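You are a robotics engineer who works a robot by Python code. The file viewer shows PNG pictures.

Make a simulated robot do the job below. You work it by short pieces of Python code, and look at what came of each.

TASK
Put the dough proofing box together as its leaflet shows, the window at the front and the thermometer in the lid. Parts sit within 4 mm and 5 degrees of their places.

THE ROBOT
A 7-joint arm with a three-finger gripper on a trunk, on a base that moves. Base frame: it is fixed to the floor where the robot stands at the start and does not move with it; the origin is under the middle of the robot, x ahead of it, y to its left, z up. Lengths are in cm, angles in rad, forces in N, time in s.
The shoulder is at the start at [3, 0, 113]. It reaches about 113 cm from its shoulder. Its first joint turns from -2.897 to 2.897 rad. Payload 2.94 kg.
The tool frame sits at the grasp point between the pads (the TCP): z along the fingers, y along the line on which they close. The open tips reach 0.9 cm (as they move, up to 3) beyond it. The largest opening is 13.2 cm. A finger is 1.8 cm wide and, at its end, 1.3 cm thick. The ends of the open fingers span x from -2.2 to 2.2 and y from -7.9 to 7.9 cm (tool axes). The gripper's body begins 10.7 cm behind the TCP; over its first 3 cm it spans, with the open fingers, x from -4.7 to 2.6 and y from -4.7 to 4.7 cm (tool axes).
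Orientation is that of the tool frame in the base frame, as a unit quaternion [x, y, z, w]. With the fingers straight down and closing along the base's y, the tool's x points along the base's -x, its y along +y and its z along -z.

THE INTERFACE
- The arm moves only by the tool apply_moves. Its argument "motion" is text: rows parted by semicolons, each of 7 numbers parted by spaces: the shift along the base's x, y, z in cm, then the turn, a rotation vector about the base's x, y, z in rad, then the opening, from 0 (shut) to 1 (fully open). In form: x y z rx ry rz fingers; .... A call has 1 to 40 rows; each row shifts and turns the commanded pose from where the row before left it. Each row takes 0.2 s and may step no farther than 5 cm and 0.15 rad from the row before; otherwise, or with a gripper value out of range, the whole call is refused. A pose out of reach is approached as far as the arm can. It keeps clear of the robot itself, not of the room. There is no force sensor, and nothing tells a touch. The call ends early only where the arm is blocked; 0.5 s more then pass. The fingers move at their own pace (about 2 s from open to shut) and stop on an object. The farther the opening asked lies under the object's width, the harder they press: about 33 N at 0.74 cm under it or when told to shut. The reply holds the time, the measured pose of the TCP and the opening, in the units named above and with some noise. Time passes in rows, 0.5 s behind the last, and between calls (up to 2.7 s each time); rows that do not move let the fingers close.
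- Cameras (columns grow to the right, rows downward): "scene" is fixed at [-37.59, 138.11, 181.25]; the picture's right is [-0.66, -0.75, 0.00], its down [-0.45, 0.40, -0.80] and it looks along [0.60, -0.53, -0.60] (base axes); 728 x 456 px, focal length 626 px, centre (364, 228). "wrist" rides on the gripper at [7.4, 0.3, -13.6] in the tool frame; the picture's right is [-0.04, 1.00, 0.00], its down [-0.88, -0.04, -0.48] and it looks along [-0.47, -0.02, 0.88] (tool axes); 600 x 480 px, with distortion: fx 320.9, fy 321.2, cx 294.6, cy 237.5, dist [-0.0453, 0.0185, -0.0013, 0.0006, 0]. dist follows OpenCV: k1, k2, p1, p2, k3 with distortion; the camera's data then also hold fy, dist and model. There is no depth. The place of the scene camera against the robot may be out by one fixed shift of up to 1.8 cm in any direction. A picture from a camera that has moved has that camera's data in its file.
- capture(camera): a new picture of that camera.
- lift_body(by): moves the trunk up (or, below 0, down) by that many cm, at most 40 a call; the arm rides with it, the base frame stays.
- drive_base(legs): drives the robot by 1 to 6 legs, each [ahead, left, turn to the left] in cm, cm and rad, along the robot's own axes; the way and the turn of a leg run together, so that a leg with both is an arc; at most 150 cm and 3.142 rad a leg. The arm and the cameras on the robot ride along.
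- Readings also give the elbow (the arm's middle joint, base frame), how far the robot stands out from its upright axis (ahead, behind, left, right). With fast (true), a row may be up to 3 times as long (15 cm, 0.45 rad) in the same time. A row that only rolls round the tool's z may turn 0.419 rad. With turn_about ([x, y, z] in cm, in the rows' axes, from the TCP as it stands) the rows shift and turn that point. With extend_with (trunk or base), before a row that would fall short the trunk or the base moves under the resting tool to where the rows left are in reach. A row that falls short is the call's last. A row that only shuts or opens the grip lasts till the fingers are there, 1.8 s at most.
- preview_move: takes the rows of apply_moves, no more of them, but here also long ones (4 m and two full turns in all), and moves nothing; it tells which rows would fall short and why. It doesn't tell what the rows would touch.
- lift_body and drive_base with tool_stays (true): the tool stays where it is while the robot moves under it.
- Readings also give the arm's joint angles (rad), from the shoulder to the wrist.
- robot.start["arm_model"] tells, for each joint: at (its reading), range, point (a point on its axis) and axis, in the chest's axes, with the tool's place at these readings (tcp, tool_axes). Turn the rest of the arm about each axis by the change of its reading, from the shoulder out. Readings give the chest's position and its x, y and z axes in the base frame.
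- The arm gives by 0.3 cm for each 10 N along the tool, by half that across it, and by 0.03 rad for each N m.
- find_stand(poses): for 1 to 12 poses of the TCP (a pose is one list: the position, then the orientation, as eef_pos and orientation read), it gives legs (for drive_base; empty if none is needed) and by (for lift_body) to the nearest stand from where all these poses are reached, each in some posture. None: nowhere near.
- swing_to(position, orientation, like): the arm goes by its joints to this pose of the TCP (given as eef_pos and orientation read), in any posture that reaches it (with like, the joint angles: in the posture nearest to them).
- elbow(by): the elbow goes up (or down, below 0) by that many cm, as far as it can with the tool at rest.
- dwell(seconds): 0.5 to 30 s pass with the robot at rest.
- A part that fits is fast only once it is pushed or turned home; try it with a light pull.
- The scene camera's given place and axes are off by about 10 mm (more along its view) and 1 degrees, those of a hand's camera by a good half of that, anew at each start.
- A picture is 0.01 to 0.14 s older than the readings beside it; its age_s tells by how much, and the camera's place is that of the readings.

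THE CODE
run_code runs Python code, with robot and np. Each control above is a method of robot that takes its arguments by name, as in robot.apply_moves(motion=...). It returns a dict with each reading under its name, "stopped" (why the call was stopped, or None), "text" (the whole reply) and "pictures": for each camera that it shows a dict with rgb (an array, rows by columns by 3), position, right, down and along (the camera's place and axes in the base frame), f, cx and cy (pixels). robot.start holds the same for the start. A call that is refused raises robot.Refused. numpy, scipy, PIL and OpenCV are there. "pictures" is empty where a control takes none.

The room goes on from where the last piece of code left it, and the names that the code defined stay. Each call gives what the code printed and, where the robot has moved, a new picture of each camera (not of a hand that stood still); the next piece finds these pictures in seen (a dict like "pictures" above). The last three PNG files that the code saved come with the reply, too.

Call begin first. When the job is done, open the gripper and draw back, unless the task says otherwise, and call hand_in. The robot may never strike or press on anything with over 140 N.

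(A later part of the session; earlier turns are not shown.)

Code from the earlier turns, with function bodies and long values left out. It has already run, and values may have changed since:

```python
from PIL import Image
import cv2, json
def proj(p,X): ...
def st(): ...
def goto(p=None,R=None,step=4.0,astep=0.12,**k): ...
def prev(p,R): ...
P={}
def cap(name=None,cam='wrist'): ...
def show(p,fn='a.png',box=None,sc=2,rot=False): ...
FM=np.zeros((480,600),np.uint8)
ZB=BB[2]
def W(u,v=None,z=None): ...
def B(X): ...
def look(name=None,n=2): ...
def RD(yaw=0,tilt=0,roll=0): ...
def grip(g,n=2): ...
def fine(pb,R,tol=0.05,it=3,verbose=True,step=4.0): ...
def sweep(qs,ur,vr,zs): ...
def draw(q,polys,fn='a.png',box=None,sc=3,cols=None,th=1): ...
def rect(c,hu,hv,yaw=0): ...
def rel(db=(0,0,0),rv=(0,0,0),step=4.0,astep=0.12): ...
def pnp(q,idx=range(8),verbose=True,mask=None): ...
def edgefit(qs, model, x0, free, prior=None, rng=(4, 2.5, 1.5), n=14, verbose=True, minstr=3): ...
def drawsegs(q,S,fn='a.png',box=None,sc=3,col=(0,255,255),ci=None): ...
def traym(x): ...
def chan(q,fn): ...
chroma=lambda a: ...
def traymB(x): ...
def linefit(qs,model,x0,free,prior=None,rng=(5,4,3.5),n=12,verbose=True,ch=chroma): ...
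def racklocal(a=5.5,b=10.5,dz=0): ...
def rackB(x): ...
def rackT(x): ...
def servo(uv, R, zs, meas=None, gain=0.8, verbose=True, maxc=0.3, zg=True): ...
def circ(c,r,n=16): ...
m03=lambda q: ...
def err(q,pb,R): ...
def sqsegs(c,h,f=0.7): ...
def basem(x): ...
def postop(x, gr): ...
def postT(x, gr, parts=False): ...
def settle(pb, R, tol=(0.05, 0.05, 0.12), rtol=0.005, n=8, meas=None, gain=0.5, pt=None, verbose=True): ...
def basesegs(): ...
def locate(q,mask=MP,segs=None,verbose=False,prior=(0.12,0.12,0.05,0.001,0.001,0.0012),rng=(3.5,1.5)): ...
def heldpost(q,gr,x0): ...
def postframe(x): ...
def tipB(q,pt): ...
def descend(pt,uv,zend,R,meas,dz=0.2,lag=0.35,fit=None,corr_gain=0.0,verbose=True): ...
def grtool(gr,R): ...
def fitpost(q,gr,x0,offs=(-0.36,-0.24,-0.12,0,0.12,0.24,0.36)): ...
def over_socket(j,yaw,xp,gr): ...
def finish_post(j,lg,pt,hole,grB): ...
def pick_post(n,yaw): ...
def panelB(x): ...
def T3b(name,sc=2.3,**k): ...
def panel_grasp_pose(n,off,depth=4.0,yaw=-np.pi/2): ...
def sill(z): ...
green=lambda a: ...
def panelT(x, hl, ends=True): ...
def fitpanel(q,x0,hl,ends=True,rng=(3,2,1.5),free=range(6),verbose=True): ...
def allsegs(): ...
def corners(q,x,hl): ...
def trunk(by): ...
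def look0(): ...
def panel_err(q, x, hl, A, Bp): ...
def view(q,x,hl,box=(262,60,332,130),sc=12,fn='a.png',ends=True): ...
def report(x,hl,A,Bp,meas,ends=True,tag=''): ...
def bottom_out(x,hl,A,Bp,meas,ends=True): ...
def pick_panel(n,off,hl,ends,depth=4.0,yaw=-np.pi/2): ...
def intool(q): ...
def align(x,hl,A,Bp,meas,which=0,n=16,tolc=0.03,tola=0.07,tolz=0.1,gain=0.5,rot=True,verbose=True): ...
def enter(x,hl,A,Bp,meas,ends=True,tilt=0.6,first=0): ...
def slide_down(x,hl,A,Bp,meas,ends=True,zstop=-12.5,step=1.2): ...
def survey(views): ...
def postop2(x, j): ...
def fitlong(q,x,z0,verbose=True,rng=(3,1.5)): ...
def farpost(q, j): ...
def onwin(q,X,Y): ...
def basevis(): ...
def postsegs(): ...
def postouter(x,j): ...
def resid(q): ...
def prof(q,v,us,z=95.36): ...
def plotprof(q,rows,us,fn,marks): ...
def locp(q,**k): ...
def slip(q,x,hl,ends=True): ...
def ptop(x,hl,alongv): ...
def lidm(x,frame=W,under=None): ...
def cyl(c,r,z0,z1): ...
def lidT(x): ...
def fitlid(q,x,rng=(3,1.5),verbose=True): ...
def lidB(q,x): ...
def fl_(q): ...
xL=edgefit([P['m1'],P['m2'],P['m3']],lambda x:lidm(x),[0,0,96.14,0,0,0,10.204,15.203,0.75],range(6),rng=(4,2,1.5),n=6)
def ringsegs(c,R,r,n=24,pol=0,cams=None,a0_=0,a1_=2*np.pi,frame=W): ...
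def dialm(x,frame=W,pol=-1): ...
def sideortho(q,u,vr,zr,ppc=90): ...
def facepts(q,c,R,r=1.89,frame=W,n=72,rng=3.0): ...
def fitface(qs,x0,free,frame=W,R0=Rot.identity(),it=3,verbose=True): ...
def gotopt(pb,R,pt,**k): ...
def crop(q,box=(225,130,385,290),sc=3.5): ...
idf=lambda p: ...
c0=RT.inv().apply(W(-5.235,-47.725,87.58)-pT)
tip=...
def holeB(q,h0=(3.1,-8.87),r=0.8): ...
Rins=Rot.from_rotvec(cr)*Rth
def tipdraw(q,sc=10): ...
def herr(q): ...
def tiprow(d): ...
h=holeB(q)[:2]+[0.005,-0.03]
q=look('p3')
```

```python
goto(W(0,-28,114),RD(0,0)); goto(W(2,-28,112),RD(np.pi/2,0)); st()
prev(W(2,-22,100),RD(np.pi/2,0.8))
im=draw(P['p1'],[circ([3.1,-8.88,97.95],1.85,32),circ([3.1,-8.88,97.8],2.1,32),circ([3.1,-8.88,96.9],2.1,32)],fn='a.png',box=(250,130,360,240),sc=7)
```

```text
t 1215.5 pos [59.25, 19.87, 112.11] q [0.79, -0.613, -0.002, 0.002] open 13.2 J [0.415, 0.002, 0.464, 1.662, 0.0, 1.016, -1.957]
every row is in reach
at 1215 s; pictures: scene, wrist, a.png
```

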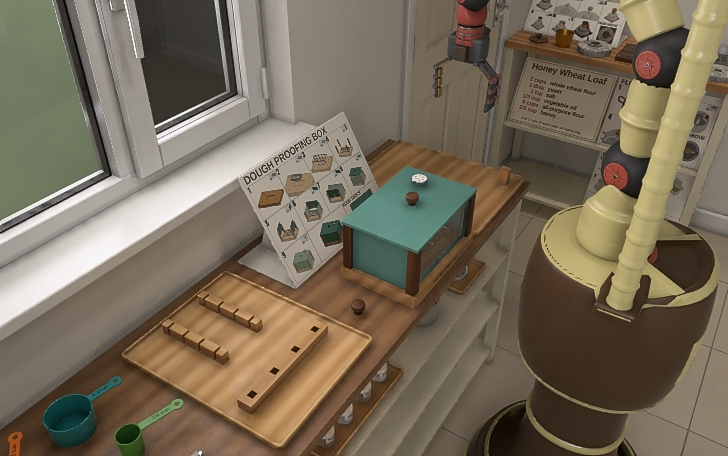

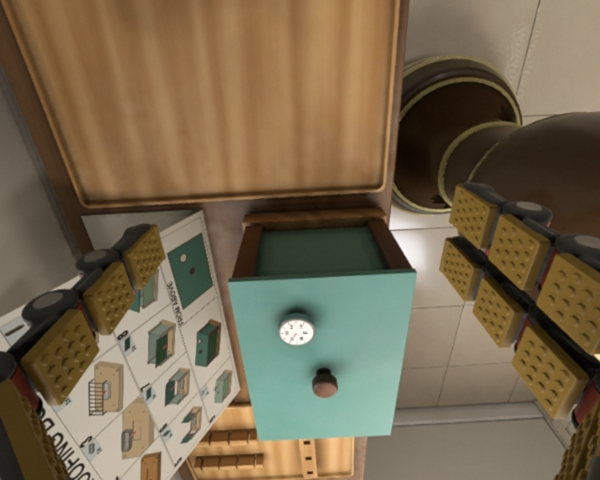

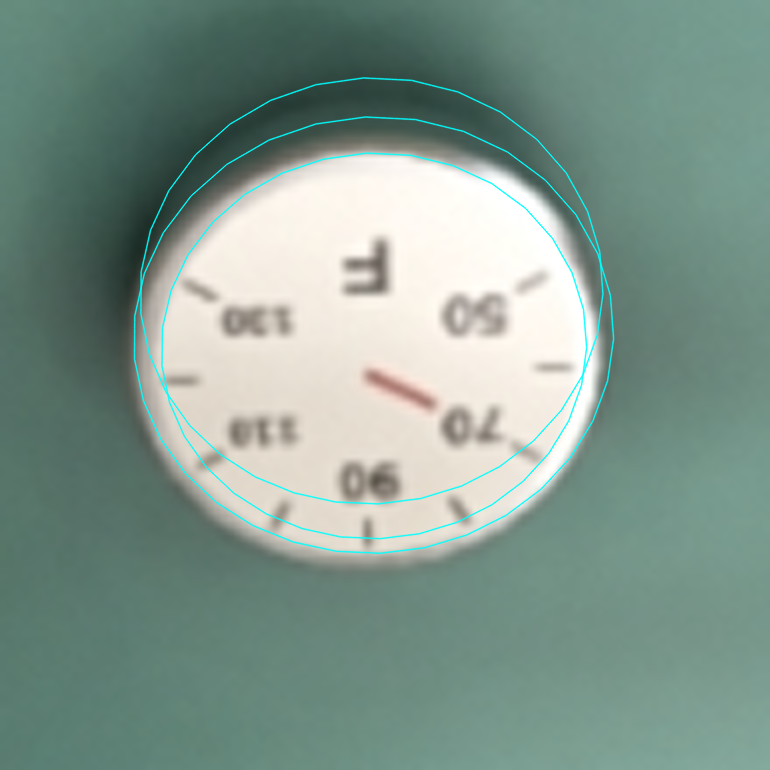

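```python
goto(W(2,-26,106),RD(np.pi/2,0.85),astep=0.08); st()
goto(W(2,-23,96.5),RD(np.pi/2,0.85),step=2.5)
q=look('p4'); print(B(q['position'])); st()
def sideorthov(q,v,ur,zr,ppc=90):
    zs=np.arange(zr[1],zr[0],-1/ppc); us=np.arange(ur[1],ur[0],-1/ppc); UU,ZZ=np.meshgrid(us,zs)
    uv=proj(q,W(np.c_[UU.ravel(),np.full(UU.size,v),ZZ.ravel()])).reshape(UU.shape+(2,)).astype(np.float32)
    im=cv2.remap(np.ascontiguousarray(q['rgb']),uv[...,0],uv[...,1],cv2.INTER_CUBIC)
    for z in np.arange(np.ceil(zr[0]*2)/2,zr[1],0.5):
        y=int(round((zr[1]-z)*ppc)); cv2.putText(im,'%g'%z,(2,y+4),0,0.4,(255,255,0),1)
        for u in np.arange(np.ceil(ur[0]*2)/2,ur[1],0.5): cv2.circle(im,(int(round((ur[1]-u)*ppc)),y),1,(0,255,255),-1)
    for u in np.arange(np.ceil(ur[0]),ur[1],1): cv2.putText(im,'%g'%u,(int(round((ur[1]-u)*ppc))-6,12),0,0.4,(255,255,0),1)
    return im
Image.fromarray(sideorthov(q,-8.9,(-1,7),(94.5,99.5),120)).save('a.png'); show(q,'b.png',sc=1.7,rot=True)
```

```text
t 1218.3 pos [58.36, 22.2, 105.68] q [0.722, -0.554, -0.327, -0.255] open 13.2 J [0.695, 0.353, 0.504, 1.482, 0.641, 1.447, -2.548]
[  2.177 -36.745  99.788]
t 1220.6 pos [57.73, 24.9, 96.79] q [0.722, -0.557, -0.325, -0.251] open 13.2 J [0.651, 0.419, 0.592, 1.497, 0.686, 1.29, -2.621]
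at 1221 s; pictures: scene, wrist, a.png, b.png
```

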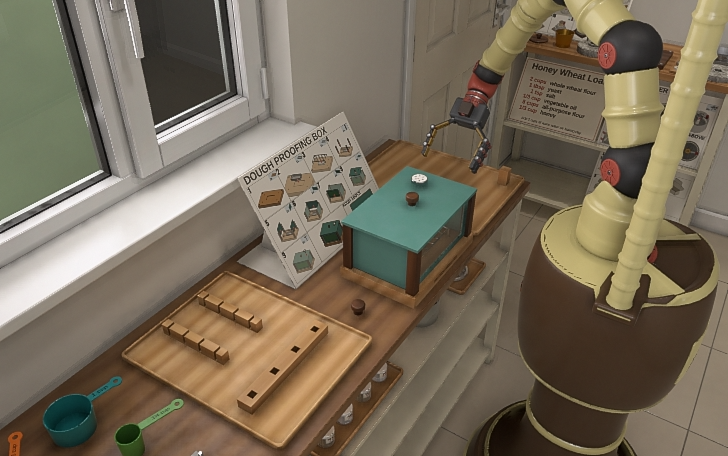

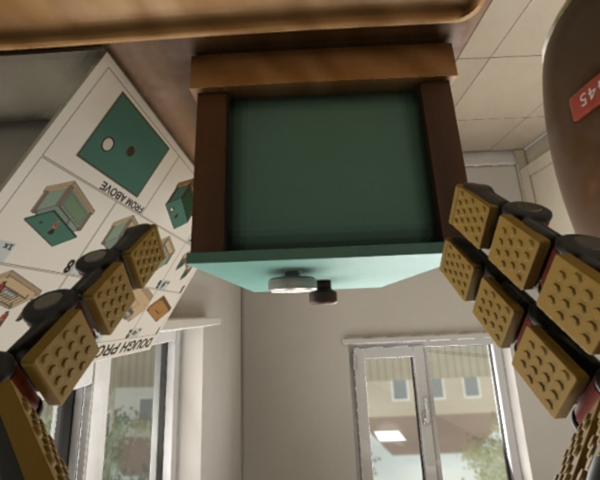

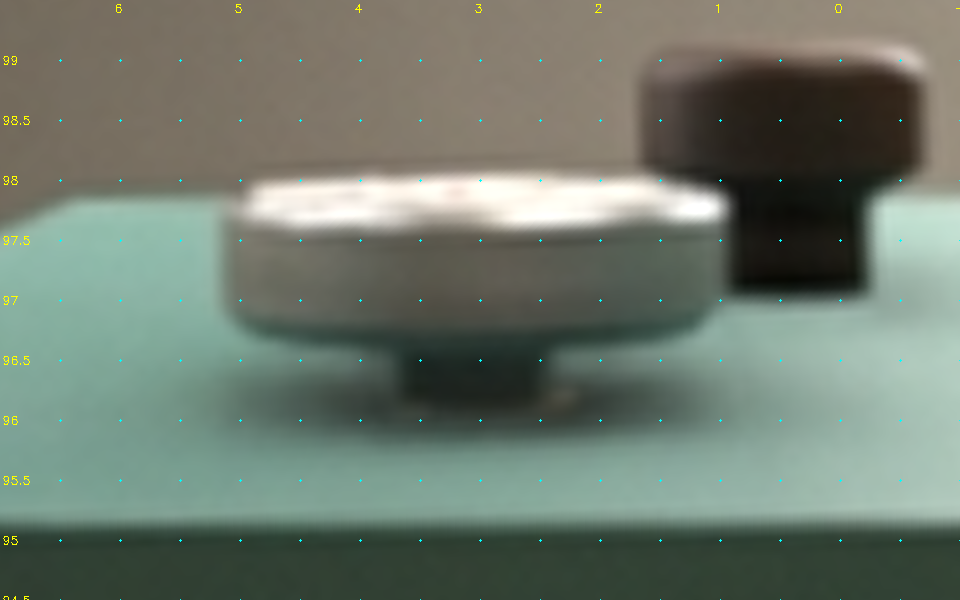

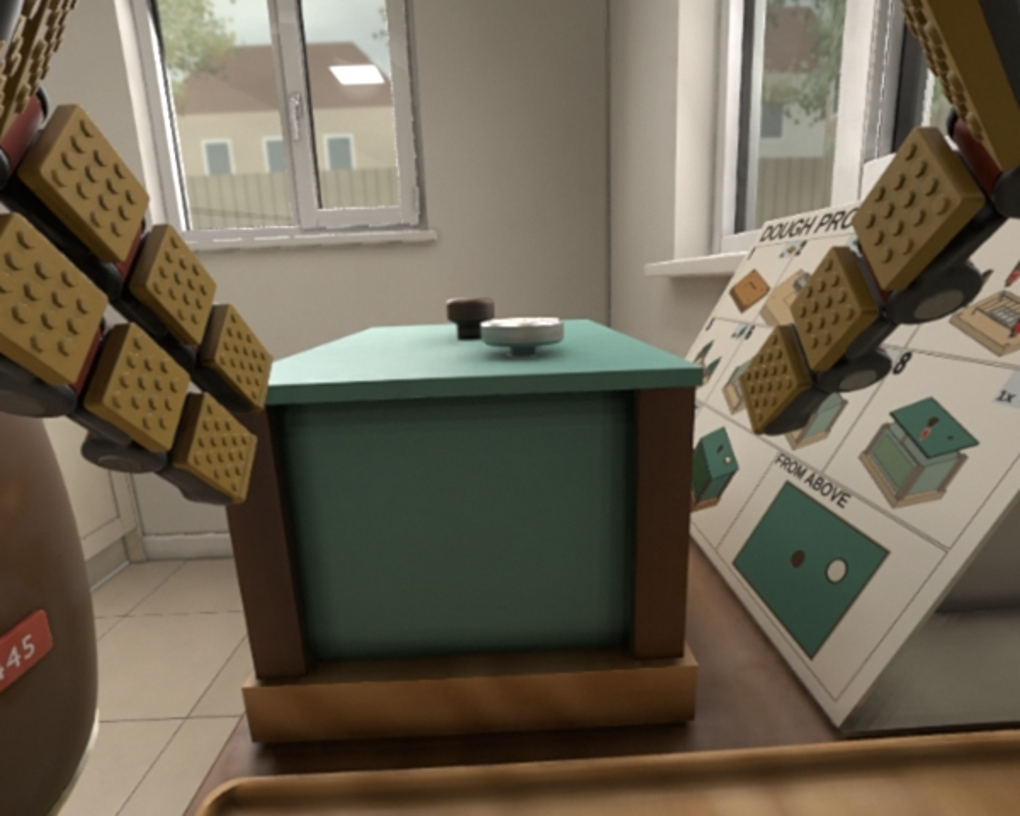

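```python
goto(W(2,-28,110),RD(np.pi/2,0.85),step=3)
goto(W(0,-30,116),RD(np.pi/2,0),astep=0.1)
goto(W(-6,-32,122),RD(0,0),astep=0.12)
robot.dwell(seconds=3)
q=look('fin'); st()
cap('sfin','scene'); S=P['sfin']
S0=robot.start['pictures']['scene']['rgb']
Image.fromarray(np.vstack([S0,S['rgb']])).resize((1092,1368),Image.BICUBIC).save('a.png')
show(S,'b.png',box=(320,140,530,320),sc=5)
```

```text
t 1231.8 pos [52.19, 14.33, 122.1] q [-0.126, 0.992, 0.004, 0.0] open 13.2 J [0.564, -0.168, 0.4, 1.702, 0.01, 1.21, -0.541]
at 1232 s; pictures: scene, wrist, a.png, b.png
```

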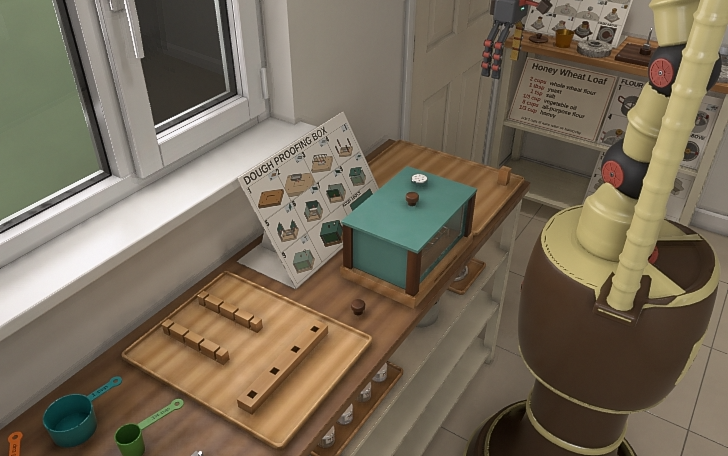

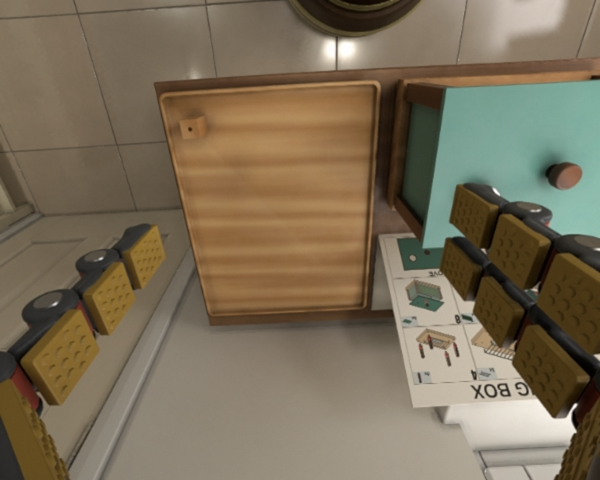

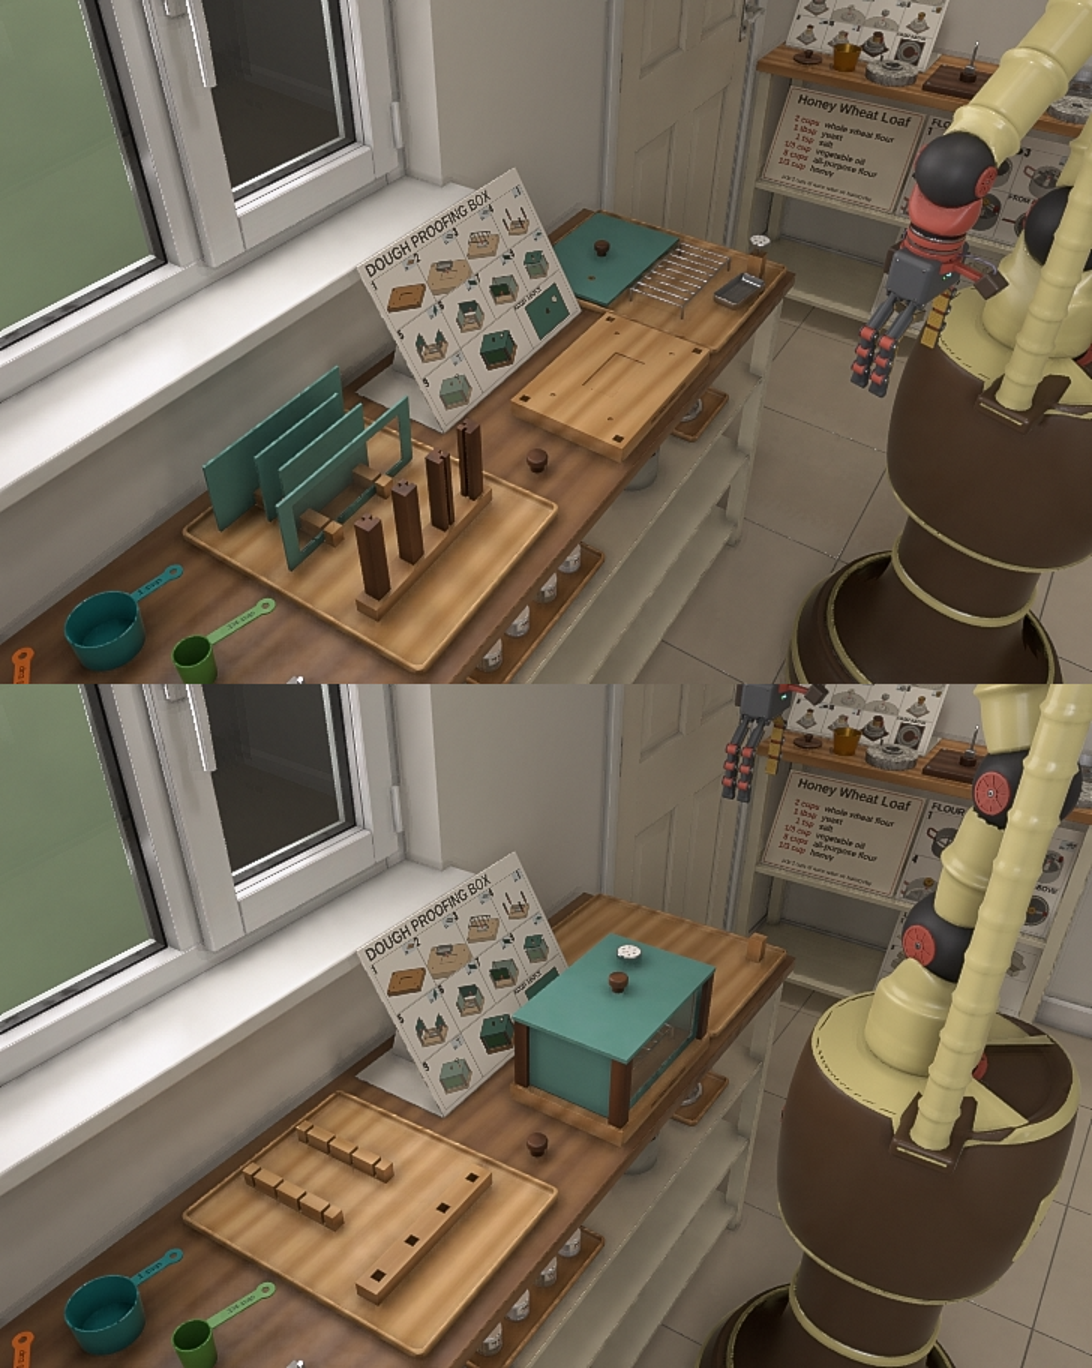

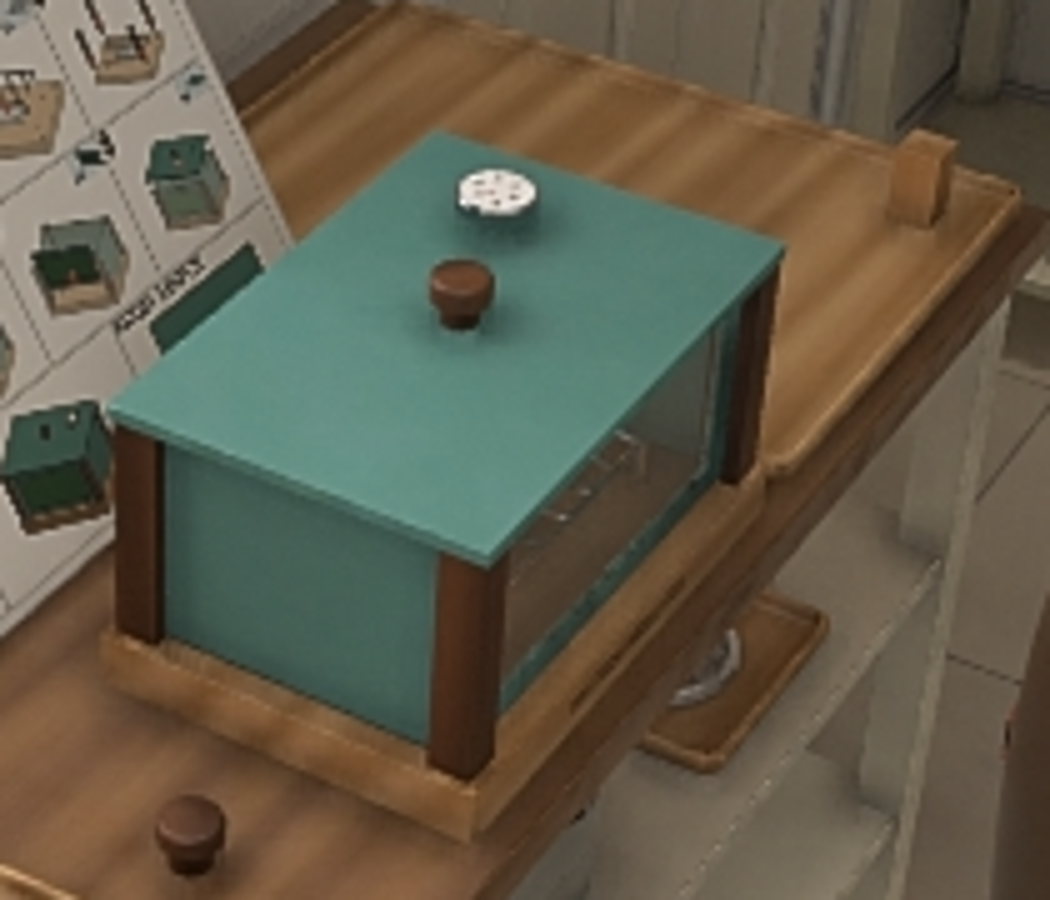

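Request:
hand_in()

```text
Handed in.
```

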